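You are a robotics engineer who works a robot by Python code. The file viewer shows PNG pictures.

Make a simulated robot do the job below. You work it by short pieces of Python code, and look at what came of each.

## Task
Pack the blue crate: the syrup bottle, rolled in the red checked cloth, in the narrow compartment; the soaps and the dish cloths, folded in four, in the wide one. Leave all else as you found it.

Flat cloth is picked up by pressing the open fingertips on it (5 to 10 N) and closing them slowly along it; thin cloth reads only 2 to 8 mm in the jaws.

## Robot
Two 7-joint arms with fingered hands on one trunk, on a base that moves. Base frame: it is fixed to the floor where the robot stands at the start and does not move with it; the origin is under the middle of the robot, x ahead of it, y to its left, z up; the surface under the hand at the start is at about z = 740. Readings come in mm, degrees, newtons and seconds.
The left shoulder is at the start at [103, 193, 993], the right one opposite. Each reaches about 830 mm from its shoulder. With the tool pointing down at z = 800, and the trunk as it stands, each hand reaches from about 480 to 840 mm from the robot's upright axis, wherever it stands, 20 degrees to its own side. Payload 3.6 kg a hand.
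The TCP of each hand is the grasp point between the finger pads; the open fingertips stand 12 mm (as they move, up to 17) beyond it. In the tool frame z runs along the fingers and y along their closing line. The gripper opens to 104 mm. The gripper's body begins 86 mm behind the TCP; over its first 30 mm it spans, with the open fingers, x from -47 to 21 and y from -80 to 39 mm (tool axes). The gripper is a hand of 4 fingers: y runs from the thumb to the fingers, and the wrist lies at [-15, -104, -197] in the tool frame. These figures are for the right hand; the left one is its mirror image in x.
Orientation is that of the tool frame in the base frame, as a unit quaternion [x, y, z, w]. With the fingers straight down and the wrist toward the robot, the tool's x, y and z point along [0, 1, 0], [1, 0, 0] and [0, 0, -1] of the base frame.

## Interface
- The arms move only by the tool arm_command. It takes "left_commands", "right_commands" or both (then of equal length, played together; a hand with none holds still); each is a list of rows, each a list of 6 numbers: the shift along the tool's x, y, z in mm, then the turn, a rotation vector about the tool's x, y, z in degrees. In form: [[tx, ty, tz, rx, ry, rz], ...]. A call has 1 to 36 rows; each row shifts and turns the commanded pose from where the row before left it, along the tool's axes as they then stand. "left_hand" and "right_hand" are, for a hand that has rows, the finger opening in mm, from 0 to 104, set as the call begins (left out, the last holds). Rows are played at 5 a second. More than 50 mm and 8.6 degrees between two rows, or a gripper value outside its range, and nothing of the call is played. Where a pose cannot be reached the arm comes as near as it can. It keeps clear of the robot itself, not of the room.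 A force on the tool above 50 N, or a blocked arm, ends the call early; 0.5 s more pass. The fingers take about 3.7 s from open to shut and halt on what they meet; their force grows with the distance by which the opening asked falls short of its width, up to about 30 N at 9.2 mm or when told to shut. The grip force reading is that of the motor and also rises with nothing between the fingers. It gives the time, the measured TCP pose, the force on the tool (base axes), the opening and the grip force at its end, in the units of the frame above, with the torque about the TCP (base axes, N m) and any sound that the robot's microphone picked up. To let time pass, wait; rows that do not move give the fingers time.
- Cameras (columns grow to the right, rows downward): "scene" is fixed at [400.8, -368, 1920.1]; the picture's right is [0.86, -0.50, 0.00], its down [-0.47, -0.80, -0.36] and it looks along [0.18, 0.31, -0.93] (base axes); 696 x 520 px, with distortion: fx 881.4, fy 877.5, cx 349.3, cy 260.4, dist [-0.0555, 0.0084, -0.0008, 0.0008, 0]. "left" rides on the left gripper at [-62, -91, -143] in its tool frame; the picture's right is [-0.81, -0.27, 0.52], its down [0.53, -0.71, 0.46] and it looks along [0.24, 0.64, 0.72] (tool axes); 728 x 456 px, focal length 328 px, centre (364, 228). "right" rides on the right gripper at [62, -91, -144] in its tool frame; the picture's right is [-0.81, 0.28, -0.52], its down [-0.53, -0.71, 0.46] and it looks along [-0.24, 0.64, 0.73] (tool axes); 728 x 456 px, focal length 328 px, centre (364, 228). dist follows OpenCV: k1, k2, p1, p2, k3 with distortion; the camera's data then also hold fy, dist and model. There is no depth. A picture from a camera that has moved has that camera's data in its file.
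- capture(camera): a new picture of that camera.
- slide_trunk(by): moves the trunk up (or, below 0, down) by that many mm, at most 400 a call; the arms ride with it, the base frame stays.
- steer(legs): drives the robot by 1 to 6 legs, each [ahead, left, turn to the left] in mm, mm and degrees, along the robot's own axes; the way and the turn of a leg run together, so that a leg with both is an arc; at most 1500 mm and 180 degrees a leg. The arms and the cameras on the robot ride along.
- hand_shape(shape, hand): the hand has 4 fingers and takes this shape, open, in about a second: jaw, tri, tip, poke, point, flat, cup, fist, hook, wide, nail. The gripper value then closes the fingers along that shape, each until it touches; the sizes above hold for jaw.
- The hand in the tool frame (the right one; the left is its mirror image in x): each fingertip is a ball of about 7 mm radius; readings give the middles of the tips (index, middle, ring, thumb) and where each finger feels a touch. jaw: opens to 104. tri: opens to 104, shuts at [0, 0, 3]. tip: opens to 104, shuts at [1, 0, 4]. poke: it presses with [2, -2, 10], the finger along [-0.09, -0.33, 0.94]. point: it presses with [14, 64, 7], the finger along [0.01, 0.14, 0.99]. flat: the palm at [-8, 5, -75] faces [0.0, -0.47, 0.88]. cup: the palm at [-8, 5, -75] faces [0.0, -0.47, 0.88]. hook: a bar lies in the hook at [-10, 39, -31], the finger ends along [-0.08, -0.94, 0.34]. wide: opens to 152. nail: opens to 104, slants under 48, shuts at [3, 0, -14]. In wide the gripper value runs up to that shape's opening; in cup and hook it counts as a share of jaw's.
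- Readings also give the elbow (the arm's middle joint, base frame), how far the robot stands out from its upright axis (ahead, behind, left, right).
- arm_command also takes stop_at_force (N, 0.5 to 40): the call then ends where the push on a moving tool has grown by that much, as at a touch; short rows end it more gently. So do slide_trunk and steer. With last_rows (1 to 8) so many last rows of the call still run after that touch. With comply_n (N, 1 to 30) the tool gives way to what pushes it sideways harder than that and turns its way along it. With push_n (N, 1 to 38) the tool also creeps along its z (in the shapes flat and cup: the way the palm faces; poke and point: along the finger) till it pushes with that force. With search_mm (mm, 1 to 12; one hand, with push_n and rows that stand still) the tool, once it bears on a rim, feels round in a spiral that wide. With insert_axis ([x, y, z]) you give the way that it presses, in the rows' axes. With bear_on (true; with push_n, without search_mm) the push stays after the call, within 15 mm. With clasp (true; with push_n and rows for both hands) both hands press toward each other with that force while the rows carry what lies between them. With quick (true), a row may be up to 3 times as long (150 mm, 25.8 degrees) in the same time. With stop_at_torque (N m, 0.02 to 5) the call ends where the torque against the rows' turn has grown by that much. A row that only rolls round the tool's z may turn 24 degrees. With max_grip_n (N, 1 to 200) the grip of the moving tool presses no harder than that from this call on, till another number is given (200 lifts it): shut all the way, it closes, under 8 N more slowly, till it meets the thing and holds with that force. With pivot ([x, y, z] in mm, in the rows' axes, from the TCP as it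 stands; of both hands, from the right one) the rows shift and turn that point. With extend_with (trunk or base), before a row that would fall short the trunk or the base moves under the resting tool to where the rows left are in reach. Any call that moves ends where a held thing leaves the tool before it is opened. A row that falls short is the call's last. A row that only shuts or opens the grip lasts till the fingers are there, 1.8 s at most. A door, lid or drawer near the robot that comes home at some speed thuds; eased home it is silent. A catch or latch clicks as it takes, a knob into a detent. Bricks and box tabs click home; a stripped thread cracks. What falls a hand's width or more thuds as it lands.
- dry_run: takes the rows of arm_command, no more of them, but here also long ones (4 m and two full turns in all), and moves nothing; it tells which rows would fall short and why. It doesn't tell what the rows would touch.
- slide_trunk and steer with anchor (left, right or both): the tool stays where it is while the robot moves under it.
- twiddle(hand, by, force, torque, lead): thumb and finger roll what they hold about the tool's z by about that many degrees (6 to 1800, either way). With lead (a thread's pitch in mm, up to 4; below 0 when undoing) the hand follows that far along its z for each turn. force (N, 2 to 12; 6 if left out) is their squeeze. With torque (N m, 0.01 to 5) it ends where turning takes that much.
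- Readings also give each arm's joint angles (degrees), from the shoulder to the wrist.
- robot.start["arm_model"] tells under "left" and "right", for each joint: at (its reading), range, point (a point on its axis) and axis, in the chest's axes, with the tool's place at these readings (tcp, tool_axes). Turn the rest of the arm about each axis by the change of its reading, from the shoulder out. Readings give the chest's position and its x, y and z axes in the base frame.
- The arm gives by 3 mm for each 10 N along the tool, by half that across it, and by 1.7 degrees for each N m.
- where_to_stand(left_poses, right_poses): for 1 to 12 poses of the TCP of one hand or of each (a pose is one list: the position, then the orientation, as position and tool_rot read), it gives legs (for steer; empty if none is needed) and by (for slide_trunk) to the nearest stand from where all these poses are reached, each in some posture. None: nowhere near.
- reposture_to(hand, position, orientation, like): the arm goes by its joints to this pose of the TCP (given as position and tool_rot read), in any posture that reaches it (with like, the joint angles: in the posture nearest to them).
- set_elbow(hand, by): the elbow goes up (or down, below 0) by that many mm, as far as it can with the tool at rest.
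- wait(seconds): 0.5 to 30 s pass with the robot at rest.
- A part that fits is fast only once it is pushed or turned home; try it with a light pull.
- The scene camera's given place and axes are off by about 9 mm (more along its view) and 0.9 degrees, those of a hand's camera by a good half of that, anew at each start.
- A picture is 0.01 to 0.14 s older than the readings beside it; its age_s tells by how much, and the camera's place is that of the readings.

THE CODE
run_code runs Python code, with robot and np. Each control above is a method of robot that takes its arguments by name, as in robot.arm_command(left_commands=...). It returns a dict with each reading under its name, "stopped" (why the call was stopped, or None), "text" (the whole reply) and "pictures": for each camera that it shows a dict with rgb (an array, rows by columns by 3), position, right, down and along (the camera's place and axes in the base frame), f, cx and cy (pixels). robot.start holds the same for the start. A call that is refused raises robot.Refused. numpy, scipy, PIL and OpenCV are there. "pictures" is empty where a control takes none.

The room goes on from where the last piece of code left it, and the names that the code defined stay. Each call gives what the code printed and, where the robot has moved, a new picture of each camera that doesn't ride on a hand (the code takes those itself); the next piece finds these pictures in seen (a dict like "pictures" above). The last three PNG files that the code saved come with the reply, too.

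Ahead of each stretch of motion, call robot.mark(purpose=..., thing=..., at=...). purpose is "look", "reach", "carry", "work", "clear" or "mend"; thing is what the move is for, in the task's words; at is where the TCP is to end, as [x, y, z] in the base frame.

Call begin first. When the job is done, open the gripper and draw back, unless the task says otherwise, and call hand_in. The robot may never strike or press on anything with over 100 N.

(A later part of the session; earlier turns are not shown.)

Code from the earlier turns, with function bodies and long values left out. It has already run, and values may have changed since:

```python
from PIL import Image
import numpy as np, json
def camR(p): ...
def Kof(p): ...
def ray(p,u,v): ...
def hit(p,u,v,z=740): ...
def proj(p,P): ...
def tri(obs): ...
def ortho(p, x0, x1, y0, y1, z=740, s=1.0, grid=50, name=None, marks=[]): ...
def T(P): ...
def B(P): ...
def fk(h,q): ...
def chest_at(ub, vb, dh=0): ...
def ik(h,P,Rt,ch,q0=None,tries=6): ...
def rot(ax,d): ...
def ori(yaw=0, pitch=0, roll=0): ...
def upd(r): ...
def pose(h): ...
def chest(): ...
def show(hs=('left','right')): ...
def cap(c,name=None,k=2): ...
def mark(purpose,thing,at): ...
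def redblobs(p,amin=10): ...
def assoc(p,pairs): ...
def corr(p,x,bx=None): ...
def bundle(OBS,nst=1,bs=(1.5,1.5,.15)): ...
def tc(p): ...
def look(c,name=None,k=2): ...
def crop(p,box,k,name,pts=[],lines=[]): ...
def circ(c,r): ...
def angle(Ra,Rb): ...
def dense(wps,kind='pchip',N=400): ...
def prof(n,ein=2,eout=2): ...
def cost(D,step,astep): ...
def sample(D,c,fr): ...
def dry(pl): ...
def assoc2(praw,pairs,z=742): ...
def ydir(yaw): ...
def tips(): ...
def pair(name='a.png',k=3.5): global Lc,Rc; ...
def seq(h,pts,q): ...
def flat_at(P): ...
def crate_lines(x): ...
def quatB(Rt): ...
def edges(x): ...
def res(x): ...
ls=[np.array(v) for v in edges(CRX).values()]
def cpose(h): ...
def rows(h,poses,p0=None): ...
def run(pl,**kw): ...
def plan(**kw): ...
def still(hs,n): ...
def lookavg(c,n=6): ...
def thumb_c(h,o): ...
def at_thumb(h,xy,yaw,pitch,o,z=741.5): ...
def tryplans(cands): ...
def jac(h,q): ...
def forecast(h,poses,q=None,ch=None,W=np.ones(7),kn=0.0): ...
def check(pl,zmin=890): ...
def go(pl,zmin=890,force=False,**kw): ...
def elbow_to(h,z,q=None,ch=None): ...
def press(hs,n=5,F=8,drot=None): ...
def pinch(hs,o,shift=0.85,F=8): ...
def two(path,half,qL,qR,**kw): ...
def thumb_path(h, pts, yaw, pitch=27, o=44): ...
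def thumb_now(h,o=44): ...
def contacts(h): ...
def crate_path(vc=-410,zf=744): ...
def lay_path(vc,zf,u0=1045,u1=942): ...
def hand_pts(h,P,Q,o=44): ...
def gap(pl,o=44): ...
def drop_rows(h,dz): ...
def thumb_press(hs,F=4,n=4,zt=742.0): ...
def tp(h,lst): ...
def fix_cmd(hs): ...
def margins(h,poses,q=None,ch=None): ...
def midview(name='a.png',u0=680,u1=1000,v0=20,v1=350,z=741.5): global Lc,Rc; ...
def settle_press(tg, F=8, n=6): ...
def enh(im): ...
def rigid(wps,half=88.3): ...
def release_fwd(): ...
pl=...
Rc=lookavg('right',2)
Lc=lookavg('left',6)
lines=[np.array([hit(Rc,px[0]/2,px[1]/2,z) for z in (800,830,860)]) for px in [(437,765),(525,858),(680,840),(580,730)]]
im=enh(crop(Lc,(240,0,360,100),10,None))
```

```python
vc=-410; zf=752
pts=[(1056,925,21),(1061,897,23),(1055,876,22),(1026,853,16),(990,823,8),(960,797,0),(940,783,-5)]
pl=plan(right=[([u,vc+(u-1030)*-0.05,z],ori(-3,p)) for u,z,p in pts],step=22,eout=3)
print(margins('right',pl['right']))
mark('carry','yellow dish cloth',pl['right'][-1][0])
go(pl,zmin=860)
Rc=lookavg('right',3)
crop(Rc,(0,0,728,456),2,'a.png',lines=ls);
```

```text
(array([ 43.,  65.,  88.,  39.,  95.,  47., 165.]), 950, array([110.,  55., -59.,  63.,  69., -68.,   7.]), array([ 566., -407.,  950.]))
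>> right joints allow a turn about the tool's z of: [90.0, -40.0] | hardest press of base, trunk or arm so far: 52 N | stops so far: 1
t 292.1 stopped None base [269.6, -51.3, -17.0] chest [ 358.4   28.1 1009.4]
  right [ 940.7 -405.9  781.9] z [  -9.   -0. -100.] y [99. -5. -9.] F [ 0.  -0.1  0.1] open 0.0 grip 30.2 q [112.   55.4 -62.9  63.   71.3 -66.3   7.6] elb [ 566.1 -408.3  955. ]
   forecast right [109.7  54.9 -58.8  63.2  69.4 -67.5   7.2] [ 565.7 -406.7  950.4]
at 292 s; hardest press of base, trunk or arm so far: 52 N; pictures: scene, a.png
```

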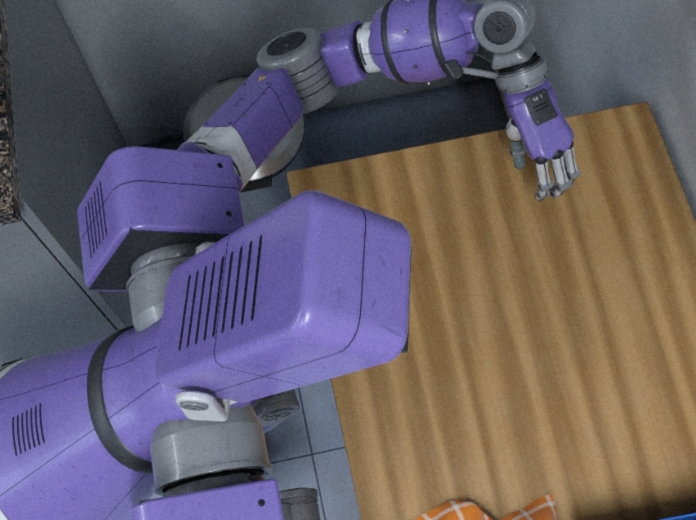

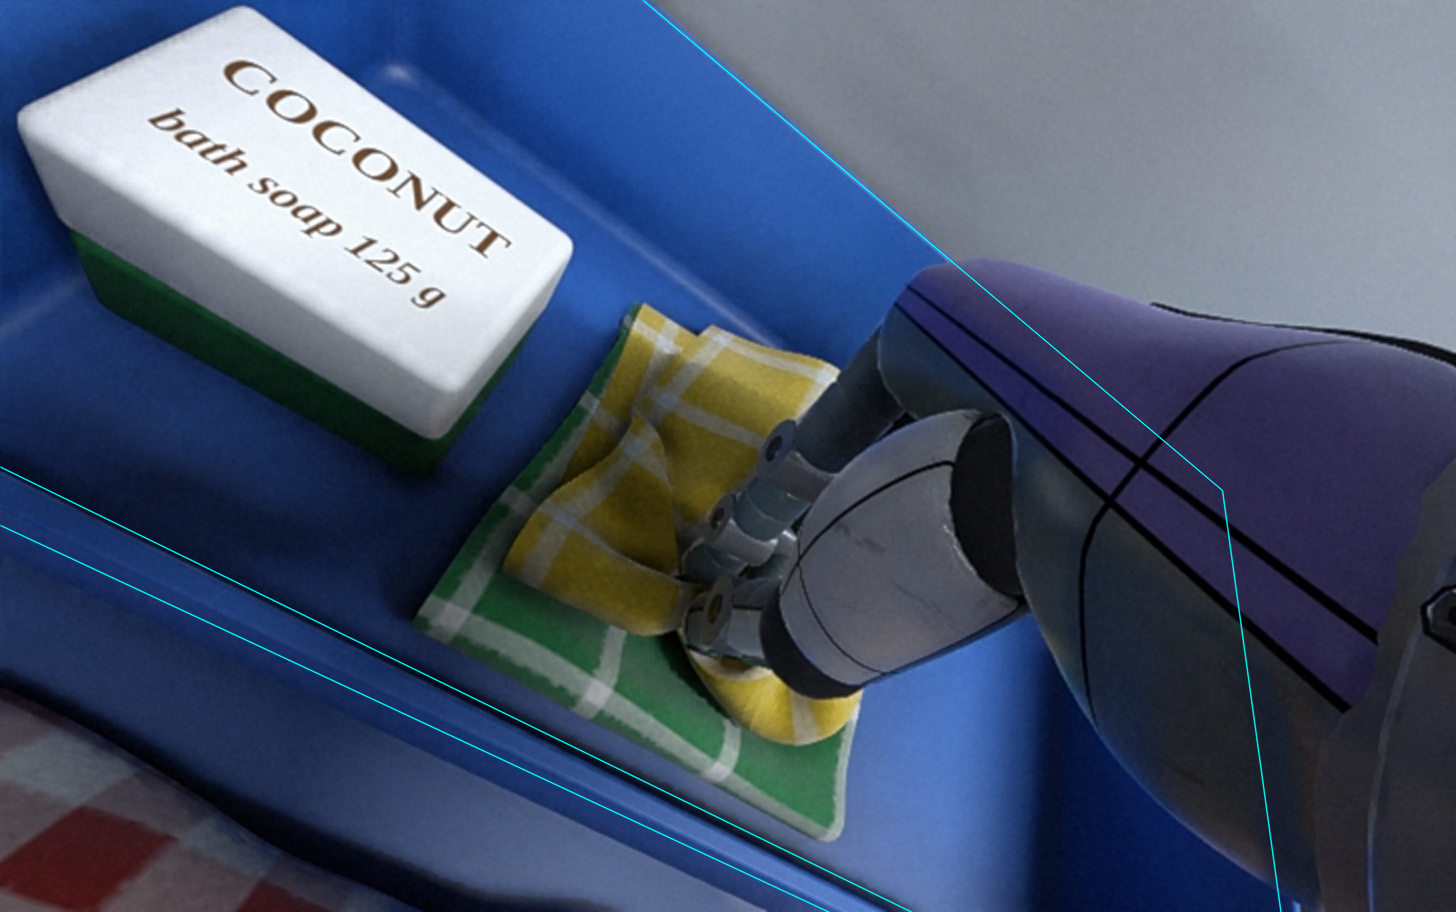

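```python
pl=plan(right=[([936,-405.5,786],ori(-3,-5)),([931,-405,806],ori(-3,-5)),([930,-402,862],ori(-3,-8))],n=9,ein=5)
mark('clear','yellow dish cloth',pl['right'][-1][0])
go(pl,zmin=860,rh=34)
Rc=lookavg('right',3)
crop(Rc,(150,130,530,456),3.5,'a.png');
ortho(Rc,870,1090,-580,-300,z=760,s=4,name='b.png');
```

```text
>> right joints allow a turn about the tool's z of: [90.0, -30.0] | hardest press of base, trunk or arm so far: 52 N | stops so far: 1
t 294.9 stopped None base [269.6, -51.3, -17.0] chest [ 358.5   28.3 1009.4]
  right [ 930.5 -401.8  861. ] z [-14.   1. -99.] y [ 99.  -5. -14.] F [-0.3 -0.1 -0.1] open 35.1 grip 0.1 q [121.2  53.6 -60.7  61.1  71.1 -79.9   6.2] elb [ 577.7 -401.7  987. ]
   forecast right [122.   54.  -62.1  61.3  71.9 -79.4   6.5] [ 576.2 -403.   989. ]
at 295 s; hardest press of base, trunk or arm so far: 52 N; pictures: scene, a.png, b.png
```

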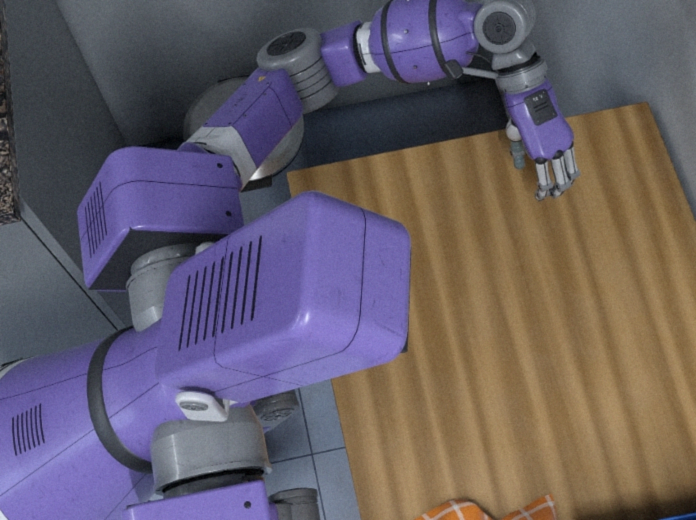

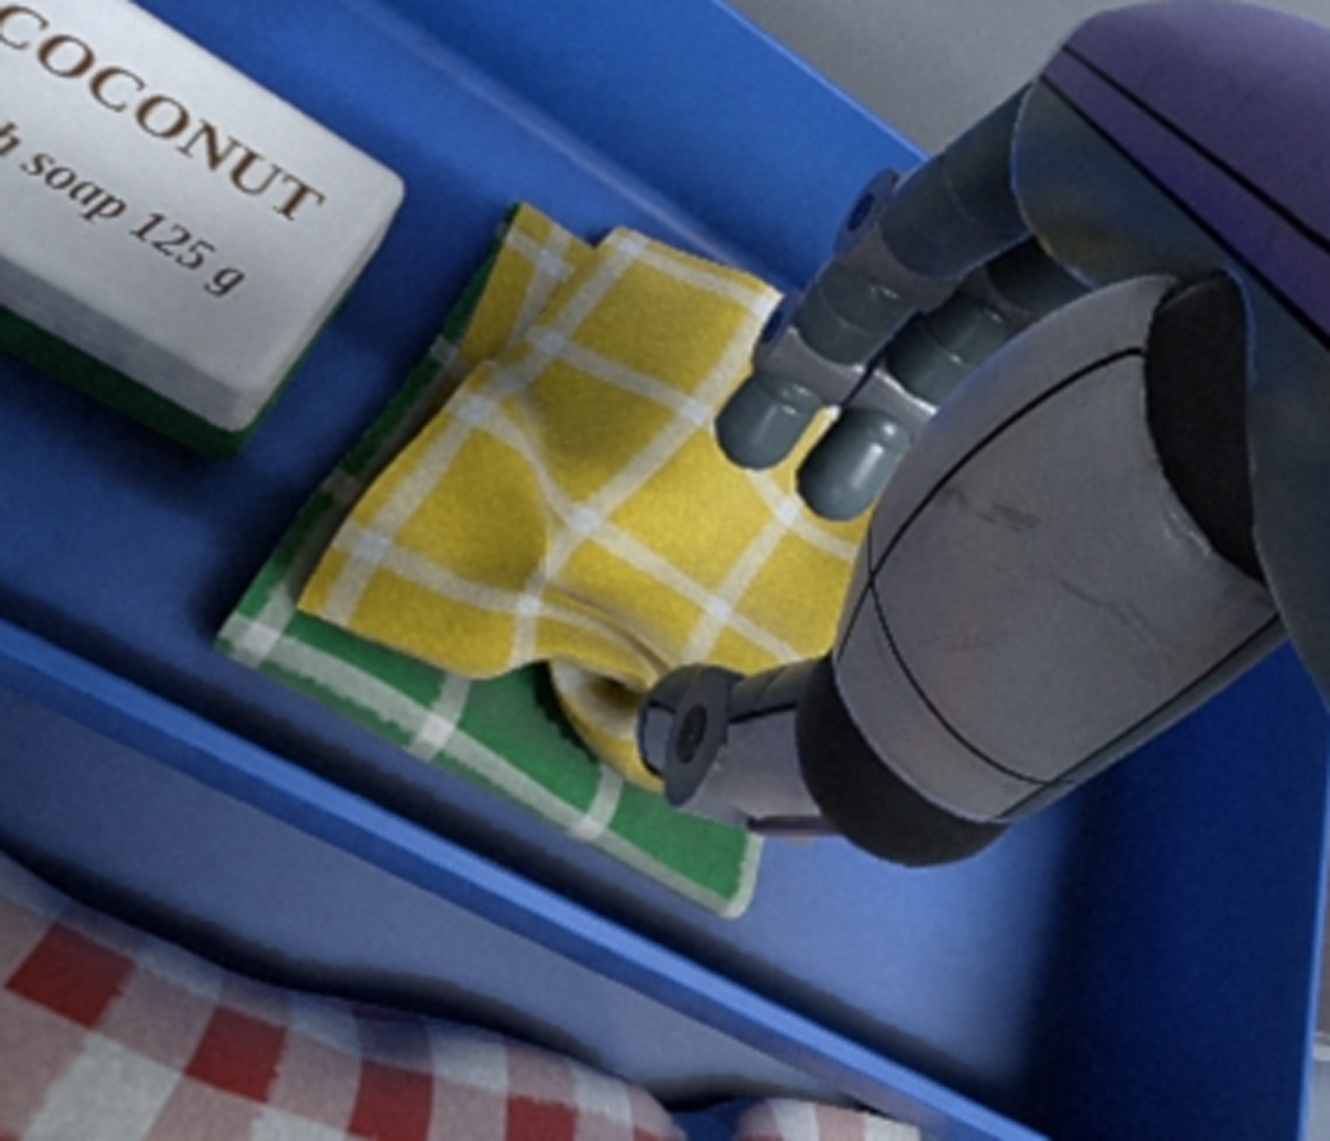

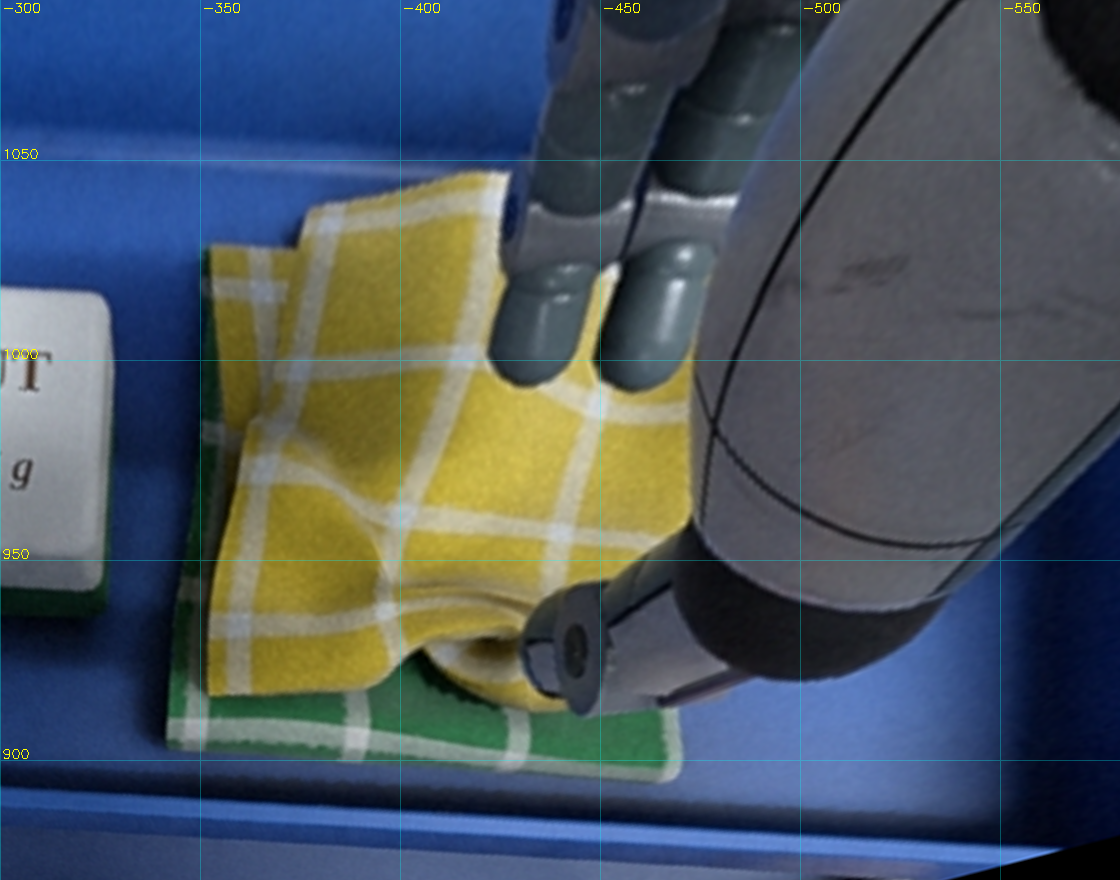

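```python
pl=plan(right=[([885,-425,880],ori(-12,-10)),([835,-435,885],ori(-20,-12))],step=35)
print(margins('right',pl['right']))
mark('clear','yellow dish cloth',pl['right'][-1][0])
go(pl,zmin=860)
Rc=lookavg('right',4)
crop(Rc,(0,0,728,456),2,'a.png');
uv=proj(Rc,[(975,-415,760)])[0].astype(int); print(uv)
crop(Rc,(uv[0]-110,max(0,uv[1]-100),uv[0]+110,uv[1]+100),5,'b.png');
ortho(Rc,870,1090,-580,-300,z=760,s=4,name='c.png');
```

```text
(array([ 48.,  77.,  86.,  61.,  92.,  25., 144.]), 988, array([120.,  70., -60.,  83.,  72., -90.,  28.]), array([ 504., -449.,  994.]))
>> right joints allow a turn about the tool's z of: [110.0, -70.0] | hardest press of base, trunk or arm so far: 52 N | stops so far: 1
t 296.4 stopped None base [269.6, -51.3, -17.0] chest [ 358.2   28.2 1010.1]
  right [ 834.5 -435.2  883.5] z [-20.   7. -98.] y [ 92. -33. -21.] F [-0.3  0.1  0.1] open 35.1 grip 0.1 q [120.5  69.9 -60.7  82.7  71.7 -90.   28.3] elb [ 503.4 -449.5  995. ]
   forecast right [120.1  69.7 -59.7  82.6  71.5 -90.4  28.2] [ 503.9 -449.2  993.5]
[300 158]
at 296 s; hardest press of base, trunk or arm so far: 52 N; pictures: scene, a.png, b.png, c.png
```

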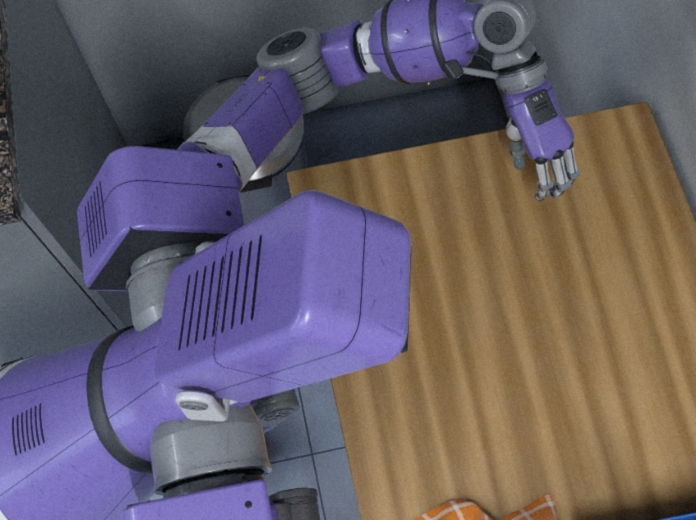

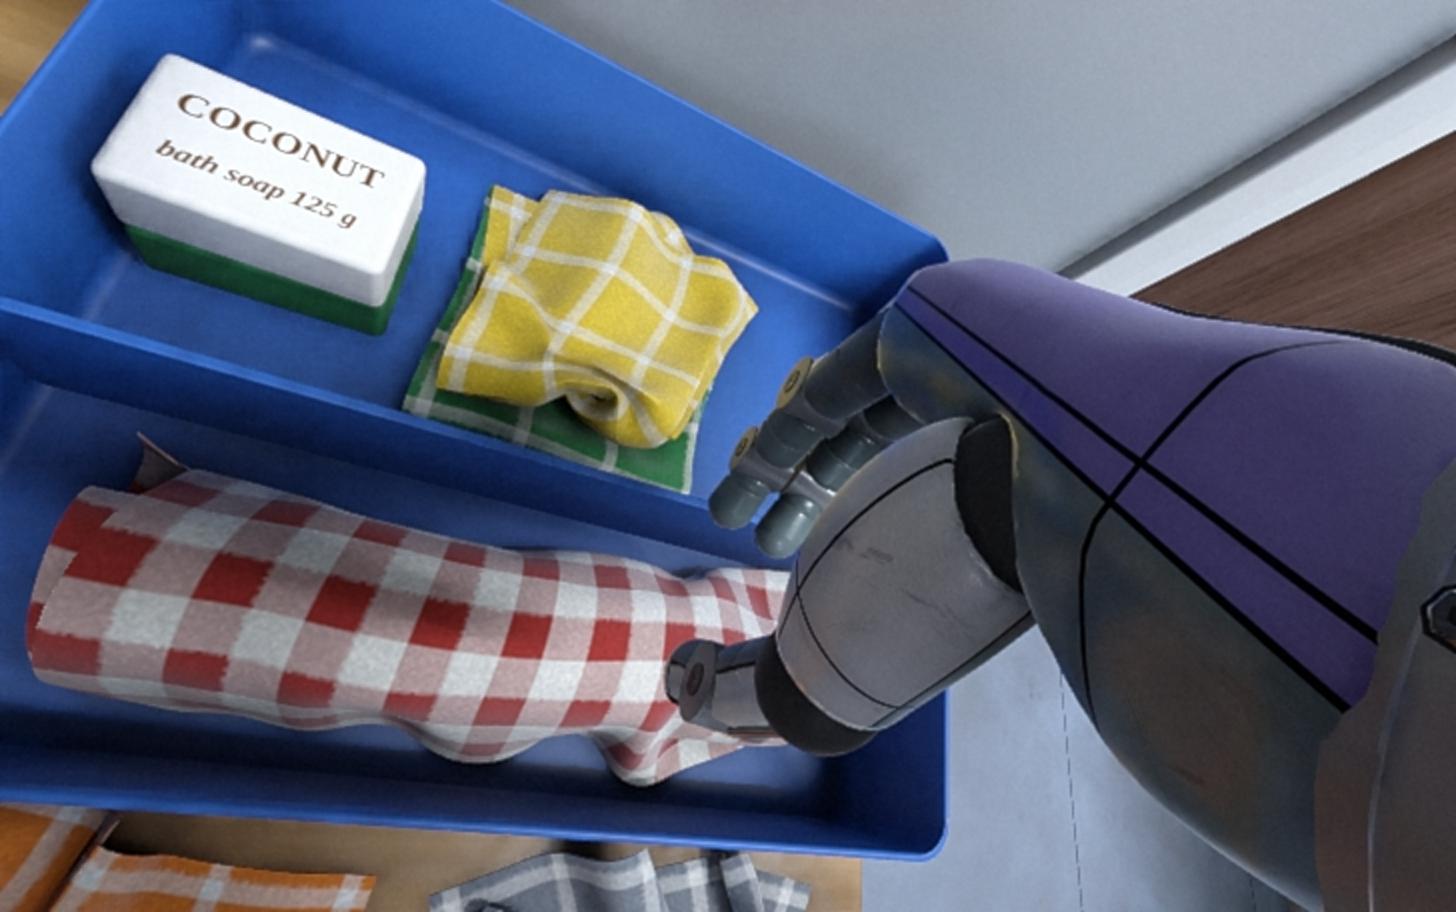

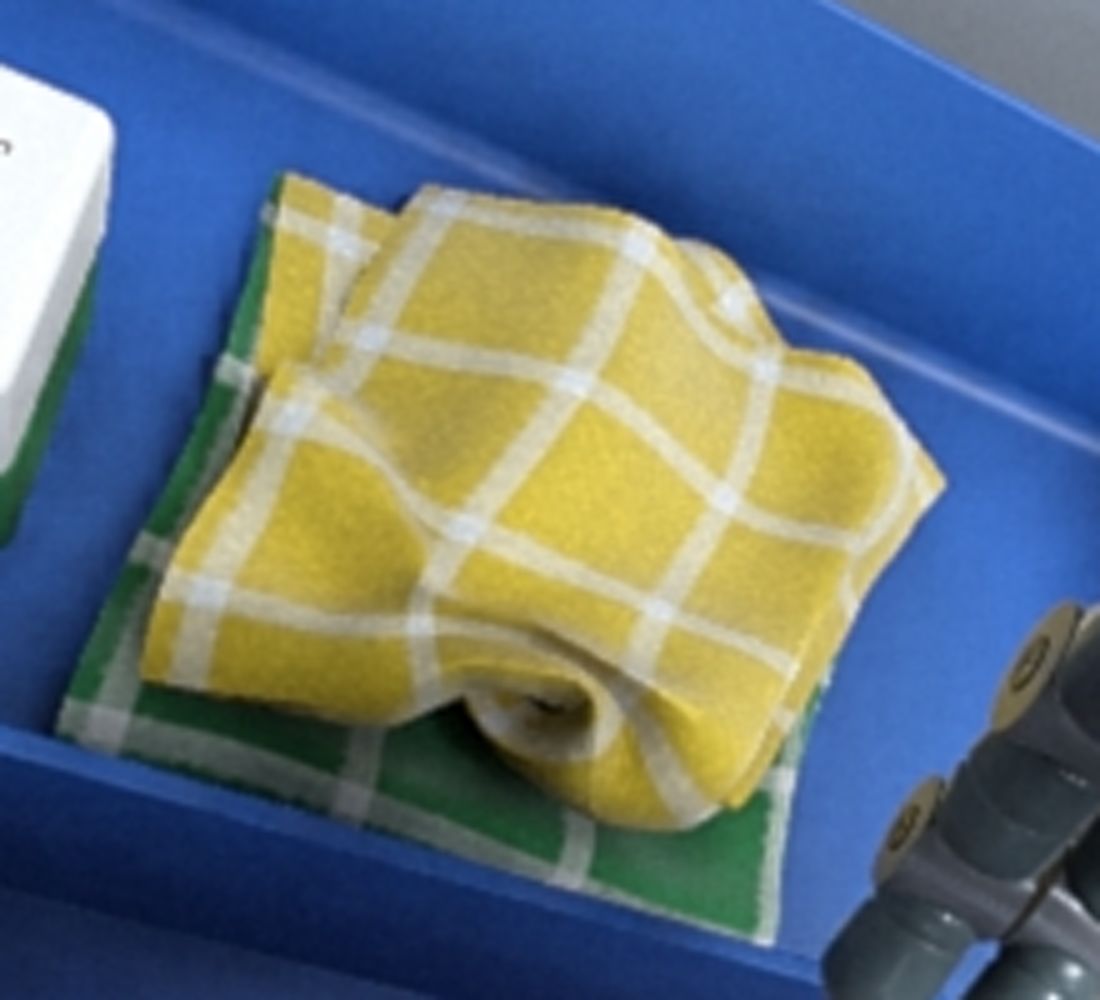

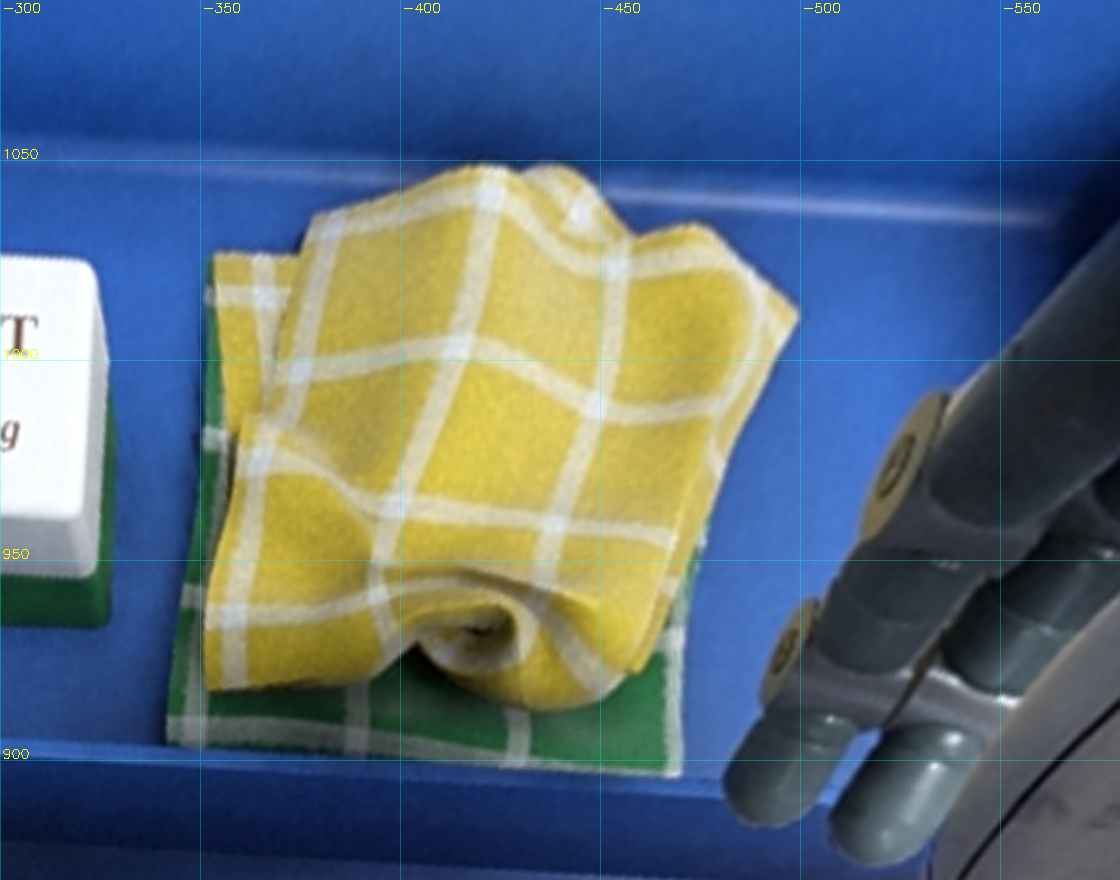

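```python
Rv2=Rc
pl=plan(right=[([935,-395,868],ori(-20,-6)),([974,-375,825],ori(-20,0)),([975,-374,797],ori(-20,0))],step=30,eout=3)
print(margins('right',pl['right']))
mark('mend','yellow dish cloth',[975,-374,772])
go(pl,zmin=860)
Rc=lookavg('right',4)
crop(Rc,(200,120,560,456),3.5,'a.png');
Image.fromarray(np.hstack([ortho(Rc,890,1070,-480,-320,z=765,s=5,grid=20),ortho(Rv2,890,1070,-480,-320,z=765,s=5,grid=20)])).save('b.png')
```

```text
(array([ 48.,  73.,  82.,  63.,  93.,  25., 136.]), 957, array([114.,  50., -65.,  67.,  56., -68.,  36.]), array([ 587., -389.,  957.]))
>> right joints allow a turn about the tool's z of: [70.0, -50.0] | hardest press of base, trunk or arm so far: 52 N | stops so far: 1
t 298.8 stopped None base [269.6, -51.3, -17.0] chest [ 358.2   28.1 1010.2]
  right [ 975.2 -374.   795.5] z [  -0.   -0. -100.] y [ 94. -34.  -0.] F [-0.1 -0.1  0.1] open 35.1 grip 0.0 q [113.7  50.3 -65.1  66.8  55.2 -68.   35.6] elb [ 587.5 -389.2  955. ]
   forecast right [114.1  50.5 -65.5  66.9  55.6 -68.   35.6] [ 587.1 -389.5  956.6]
at 299 s; hardest press of base, trunk or arm so far: 52 N; pictures: scene, a.png, b.png
```

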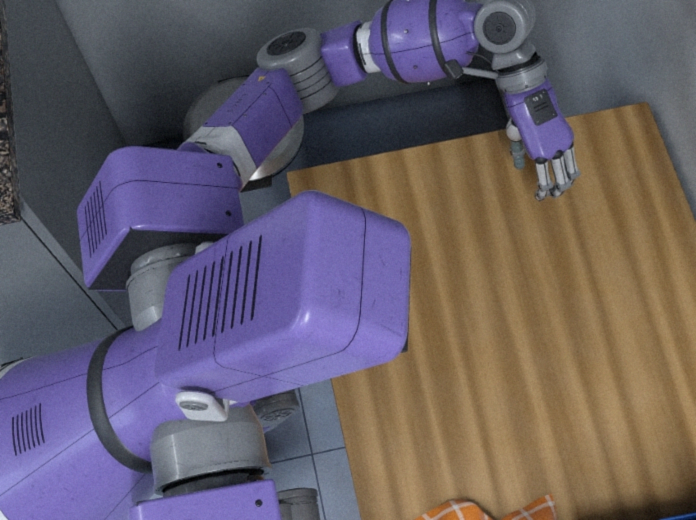

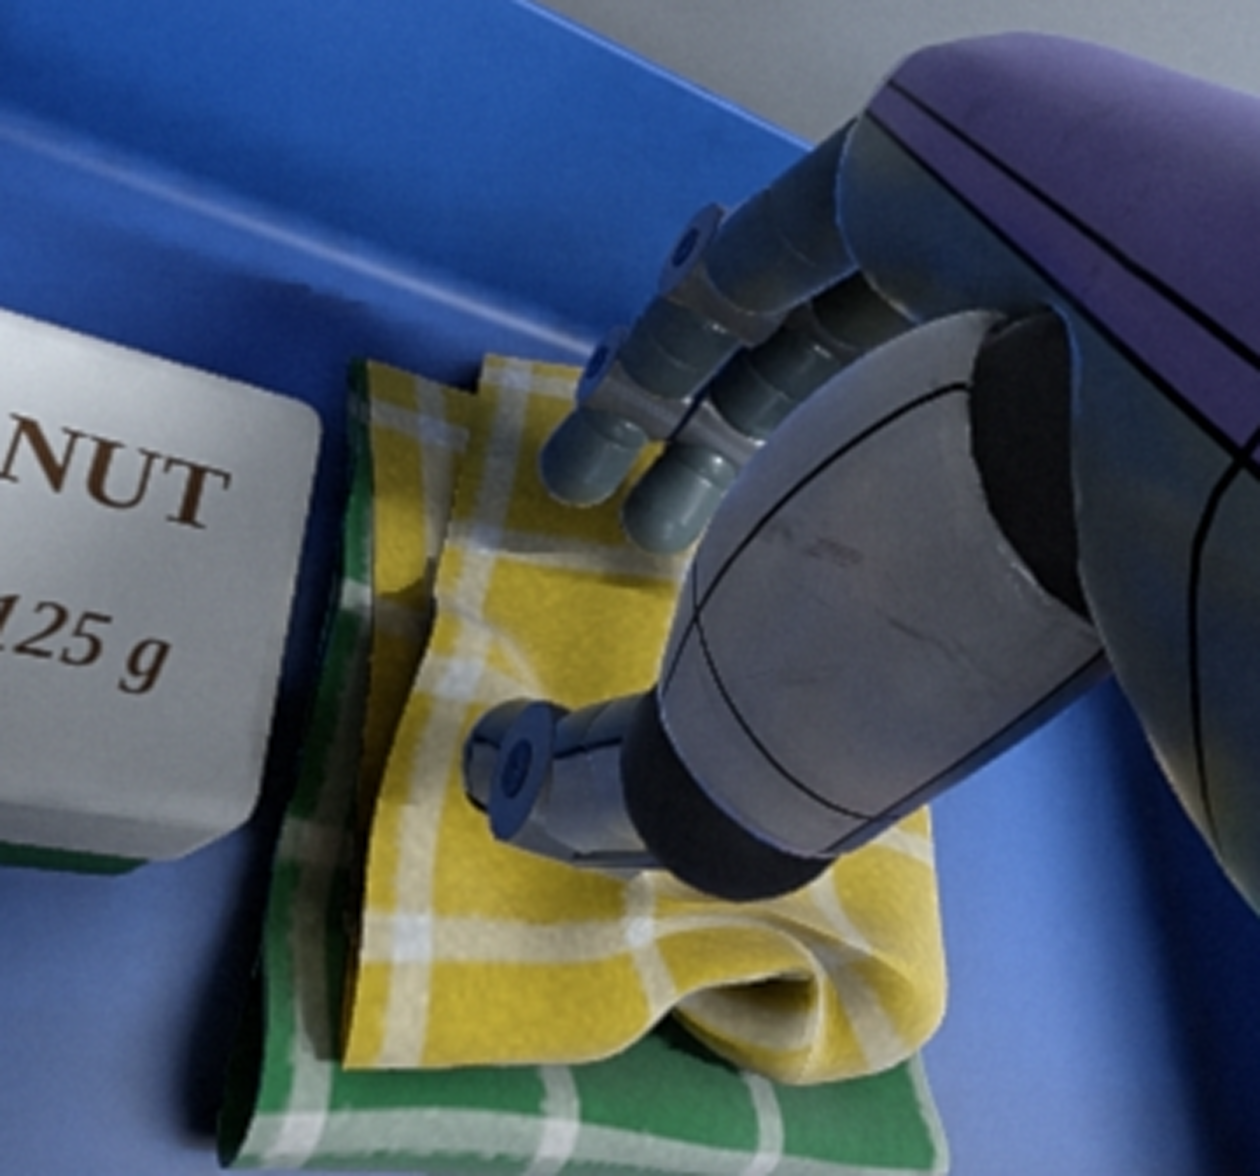

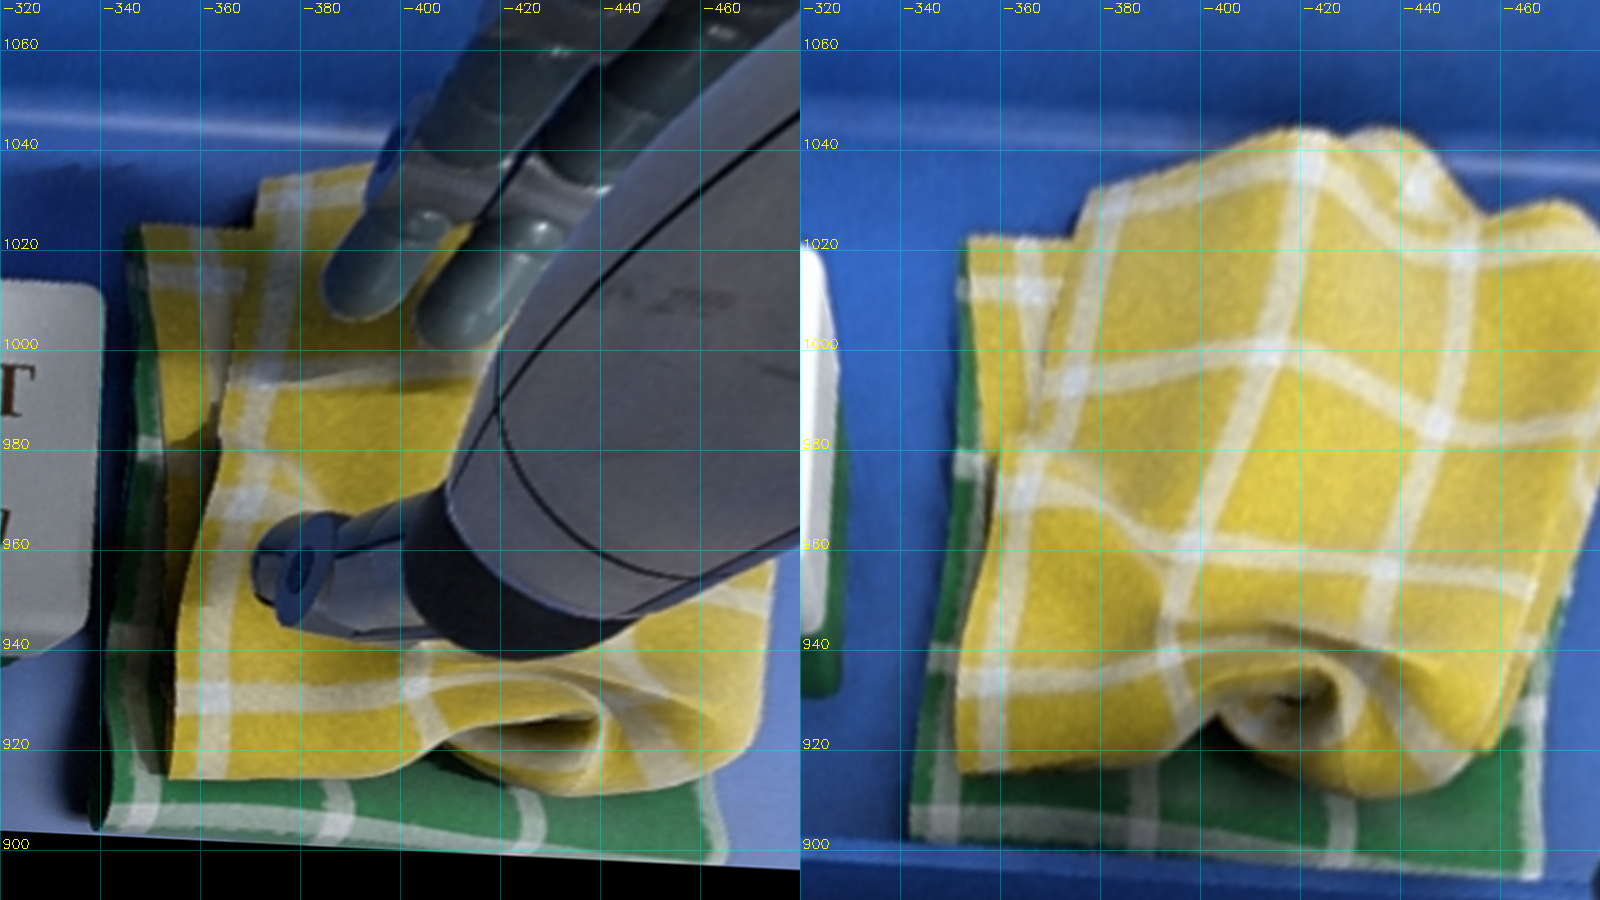

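```python
def tri_o(pa,A,pb,Bp,z):
    ua=proj(pa,[(A[0],A[1],z)])[0]; ub=proj(pb,[(Bp[0],Bp[1],z)])[0]
    return tri([(pa,*ua),(pb,*ub)])
for n,A,Bp in [('A',(971,-369),(974,-365.5)),('B',(993,-374),(994,-375)),('C',(930,-363),(933,-359.5)),('D',(932,-403),(937,-394)),('top',(1034,-372),(1033,-378)),('bot',(1025,-348),(1022,-353.5)),('crest',(980,-364),(983,-361)),('green',(896,-466),(894,-468)),('green2',(906,-349),(906,-349.5))]:
    X,e=tri_o(Rc,A,Rv2,Bp,765); print(n,np.round(X,1),e)
print(np.round(contacts('right'),1))
```

```text
A [ 968.4 -365.1  773.5] [array([ 0.4, -0.4]), array([-0.2,  0.2])]
B [ 994.  -374.8  764.2] [array([ 0.6, -0.7]), array([-0.4,  0.4])]
C [ 929.2 -359.5  772.9] [array([0., 0.]), array([ 0., -0.])]
D [ 930.  -392.3  780.2] [array([-0.5,  0.8]), array([ 0.4, -0.4])]
top [1043.8 -378.9  751.7] [array([ 0.3, -0.4]), array([-0.2,  0.3])]
bot [1034.6 -353.3  749.8] [array([-0.2,  0.4]), array([ 0.2, -0.3])]
crest [ 977.3 -360.7  772.9] [array([ 0.5, -0.6]), array([-0.3,  0.3])]
green [ 895.4 -469.6  761.3] [array([-0.2,  0.4]), array([ 0.2, -0.2])]
green2 [ 906.1 -349.4  764.5] [array([ 0.4, -0.3]), array([-0.2,  0.1])]
[[1000.  -376.9  791.8]
 [ 994.  -393.4  791.8]
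 [ 988.4 -408.6  795.5]
 [ 951.3 -365.3  792.4]]
at 299 s; hardest press of base, trunk or arm so far: 52 N; pictures: none, as the robot has not moved
```

```python
pl=plan(right=[([972.5,-379,774.5],ori(-20,0))],n=4)
go(pl,zmin=860)
r=upd(robot.arm_command(right_commands=[[0]*6]*8,right_hand=0,max_grip_n=200)); show(['right']); tips()
Rc=lookavg('right',2); crop(Rc,(200,120,560,456),3,'a.png')
pl=plan(right=[([972,-380,812],ori(-20,3))],n=4)
go(pl,zmin=860)
Rc=lookavg('right',2); crop(Rc,(200,120,560,456),3,'b.png');
```

```text
>> right joints allow a turn about the tool's z of: [70.0, -50.0] | hardest press of base, trunk or arm so far: 52 N | stops so far: 1
t 299.9 stopped None base [269.6, -51.3, -17.0] chest [ 358.2   28.2 1010.2]
  right [ 973.  -378.8  772.8] z [  -0.   -0. -100.] y [ 94. -34.  -0.] F [-0.1  0.2  0.5] open 35.1 grip 0.1 q [111.   50.8 -65.   66.6  54.6 -65.3  35.9] elb [ 583.6 -390.4  946. ]
   forecast right [111.4  51.  -65.4  66.8  55.  -65.3  35.9] [ 582.8 -391.7  947.3]
t 303.5 stopped None base [269.6, -51.3, -17.0] chest [ 358.2   28.2 1010.2]
  right [ 973.  -378.7  773. ] z [  -0.   -0. -100.] y [ 94. -34.  -0.] F [-0.4  0.2  0.5] open 0.0 grip 30.2 q [111.   50.8 -65.   66.6  54.7 -65.4  35.9] elb [ 583.6 -390.4  946. ]
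[[-5.5, 29.0, 3.9], [10.7, 29.1, 4.2], [26.0, 29.3, 0.0], [-0.5, -29.9, 3.0]] [[5.4, 0.8, 4.4], [-10.9, 2.4, 5.7], [-26.8, 0.6, -0.2], [-0.3, -1.9, 3.7]]
>> right joints allow a turn about the tool's z of: [80.0, -60.0] | hardest press of base, trunk or arm so far: 52 N | stops so far: 1
t 304.7 stopped None base [269.6, -51.3, -17.0] chest [ 358.2   28.2 1010.2]
  right [ 972.4 -380.   810.8] z [   5.   -2. -100.] y [ 94. -34.   5.] F [-0.1 -0.  -0.2] open 0.0 grip 30.0 q [113.   52.8 -63.4  71.1  53.3 -67.6  37. ] elb [ 576.8 -398.8  956. ]
   forecast right [113.5  53.  -64.1  71.1  53.7 -67.5  37.2] [ 576.7 -399.1  957.9]
at 305 s; hardest press of base, trunk or arm so far: 52 N; pictures: scene, a.png, b.png
```

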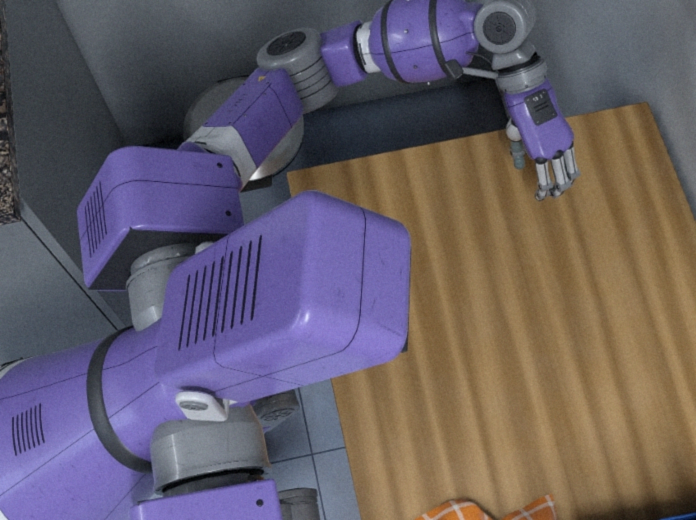

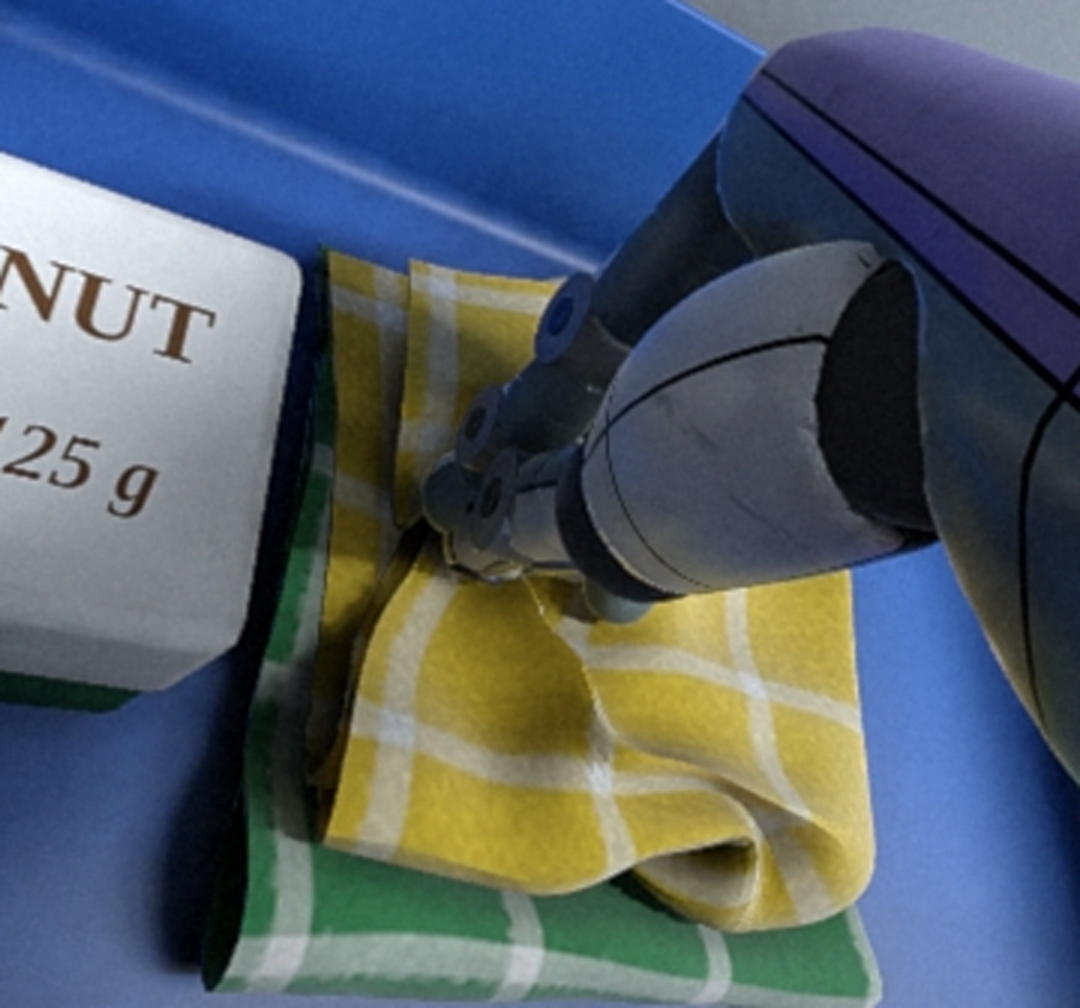

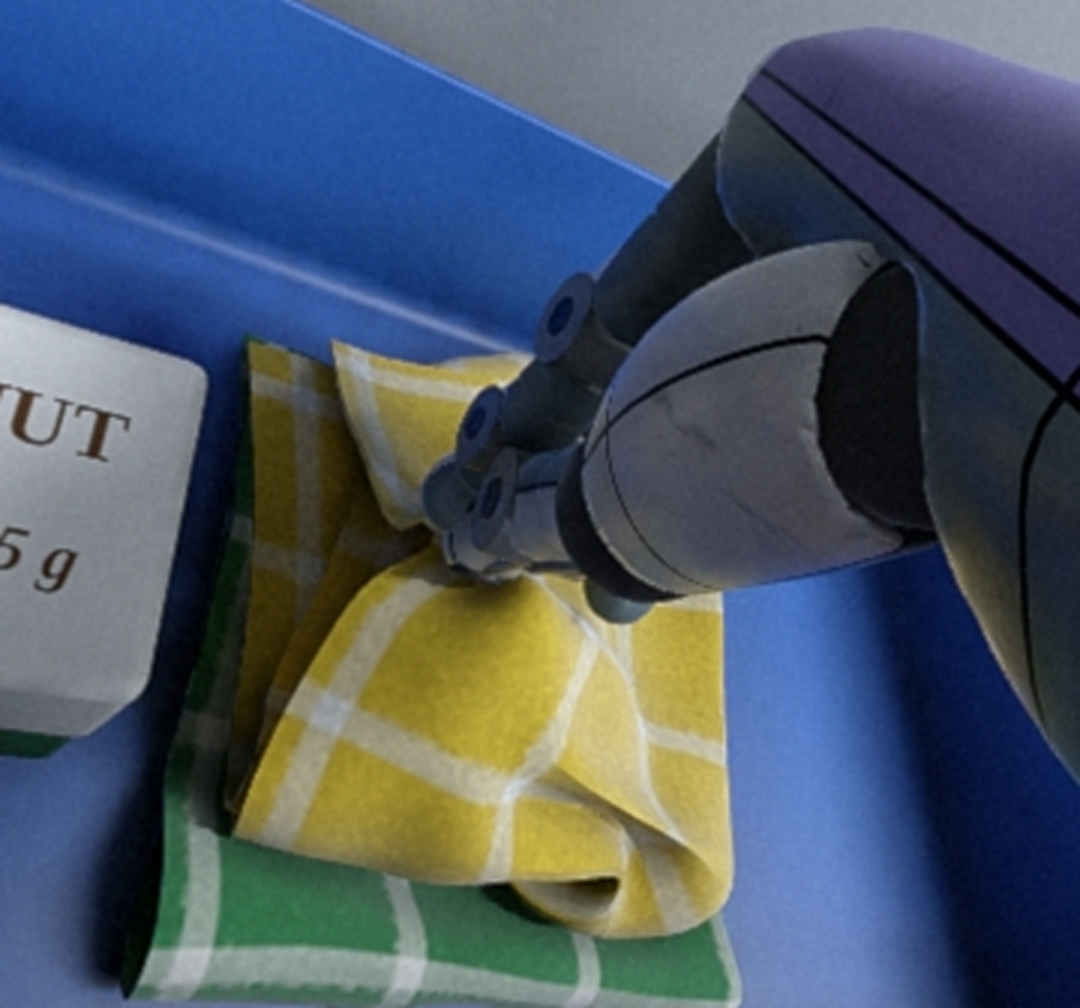

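```python
pl=plan(right=[([968,-392,900],ori(-16,12)),([962,-400,1000],ori(-10,26))],step=30)
print(margins('right',pl['right']))
mark('mend','yellow dish cloth',[962,-400,1000])
go(pl,zmin=860)
Rc=lookavg('right',2);Lc=lookavg('left',2)
crop(Rc,(0,0,728,456),2,'a.png');crop(Lc,(160,0,560,200),3.5,'b.png');
```

```text
(array([ 48.,  76.,  84.,  59., 108.,  47., 135.]), 959, array([122.,  64., -56.,  85.,  56., -62.,  28.]), array([ 531., -435.,  997.]))
>> right joints allow a turn about the tool's z of: [110.0, -70.0] | hardest press of base, trunk or arm so far: 52 N | stops so far: 1
t 307.1 stopped None base [269.6, -51.3, -17.0] chest [ 358.1   28.1 1010.8]
  right [ 962.3 -399.6  998.4] z [ 43.  -8. -90.] y [ 89. -15.  44.] F [ 0.4 -0.2 -0.6] open 0.0 grip 30.4 q [122.8  64.3 -57.5  84.9  55.9 -60.9  28.3] elb [ 529.7 -436.2 1000. ]
   forecast right [121.9  64.  -55.6  84.8  55.5 -61.6  28.1] [ 530.6 -435.3  997.2]
at 307 s; hardest press of base, trunk or arm so far: 52 N; pictures: scene, a.png, b.png
```

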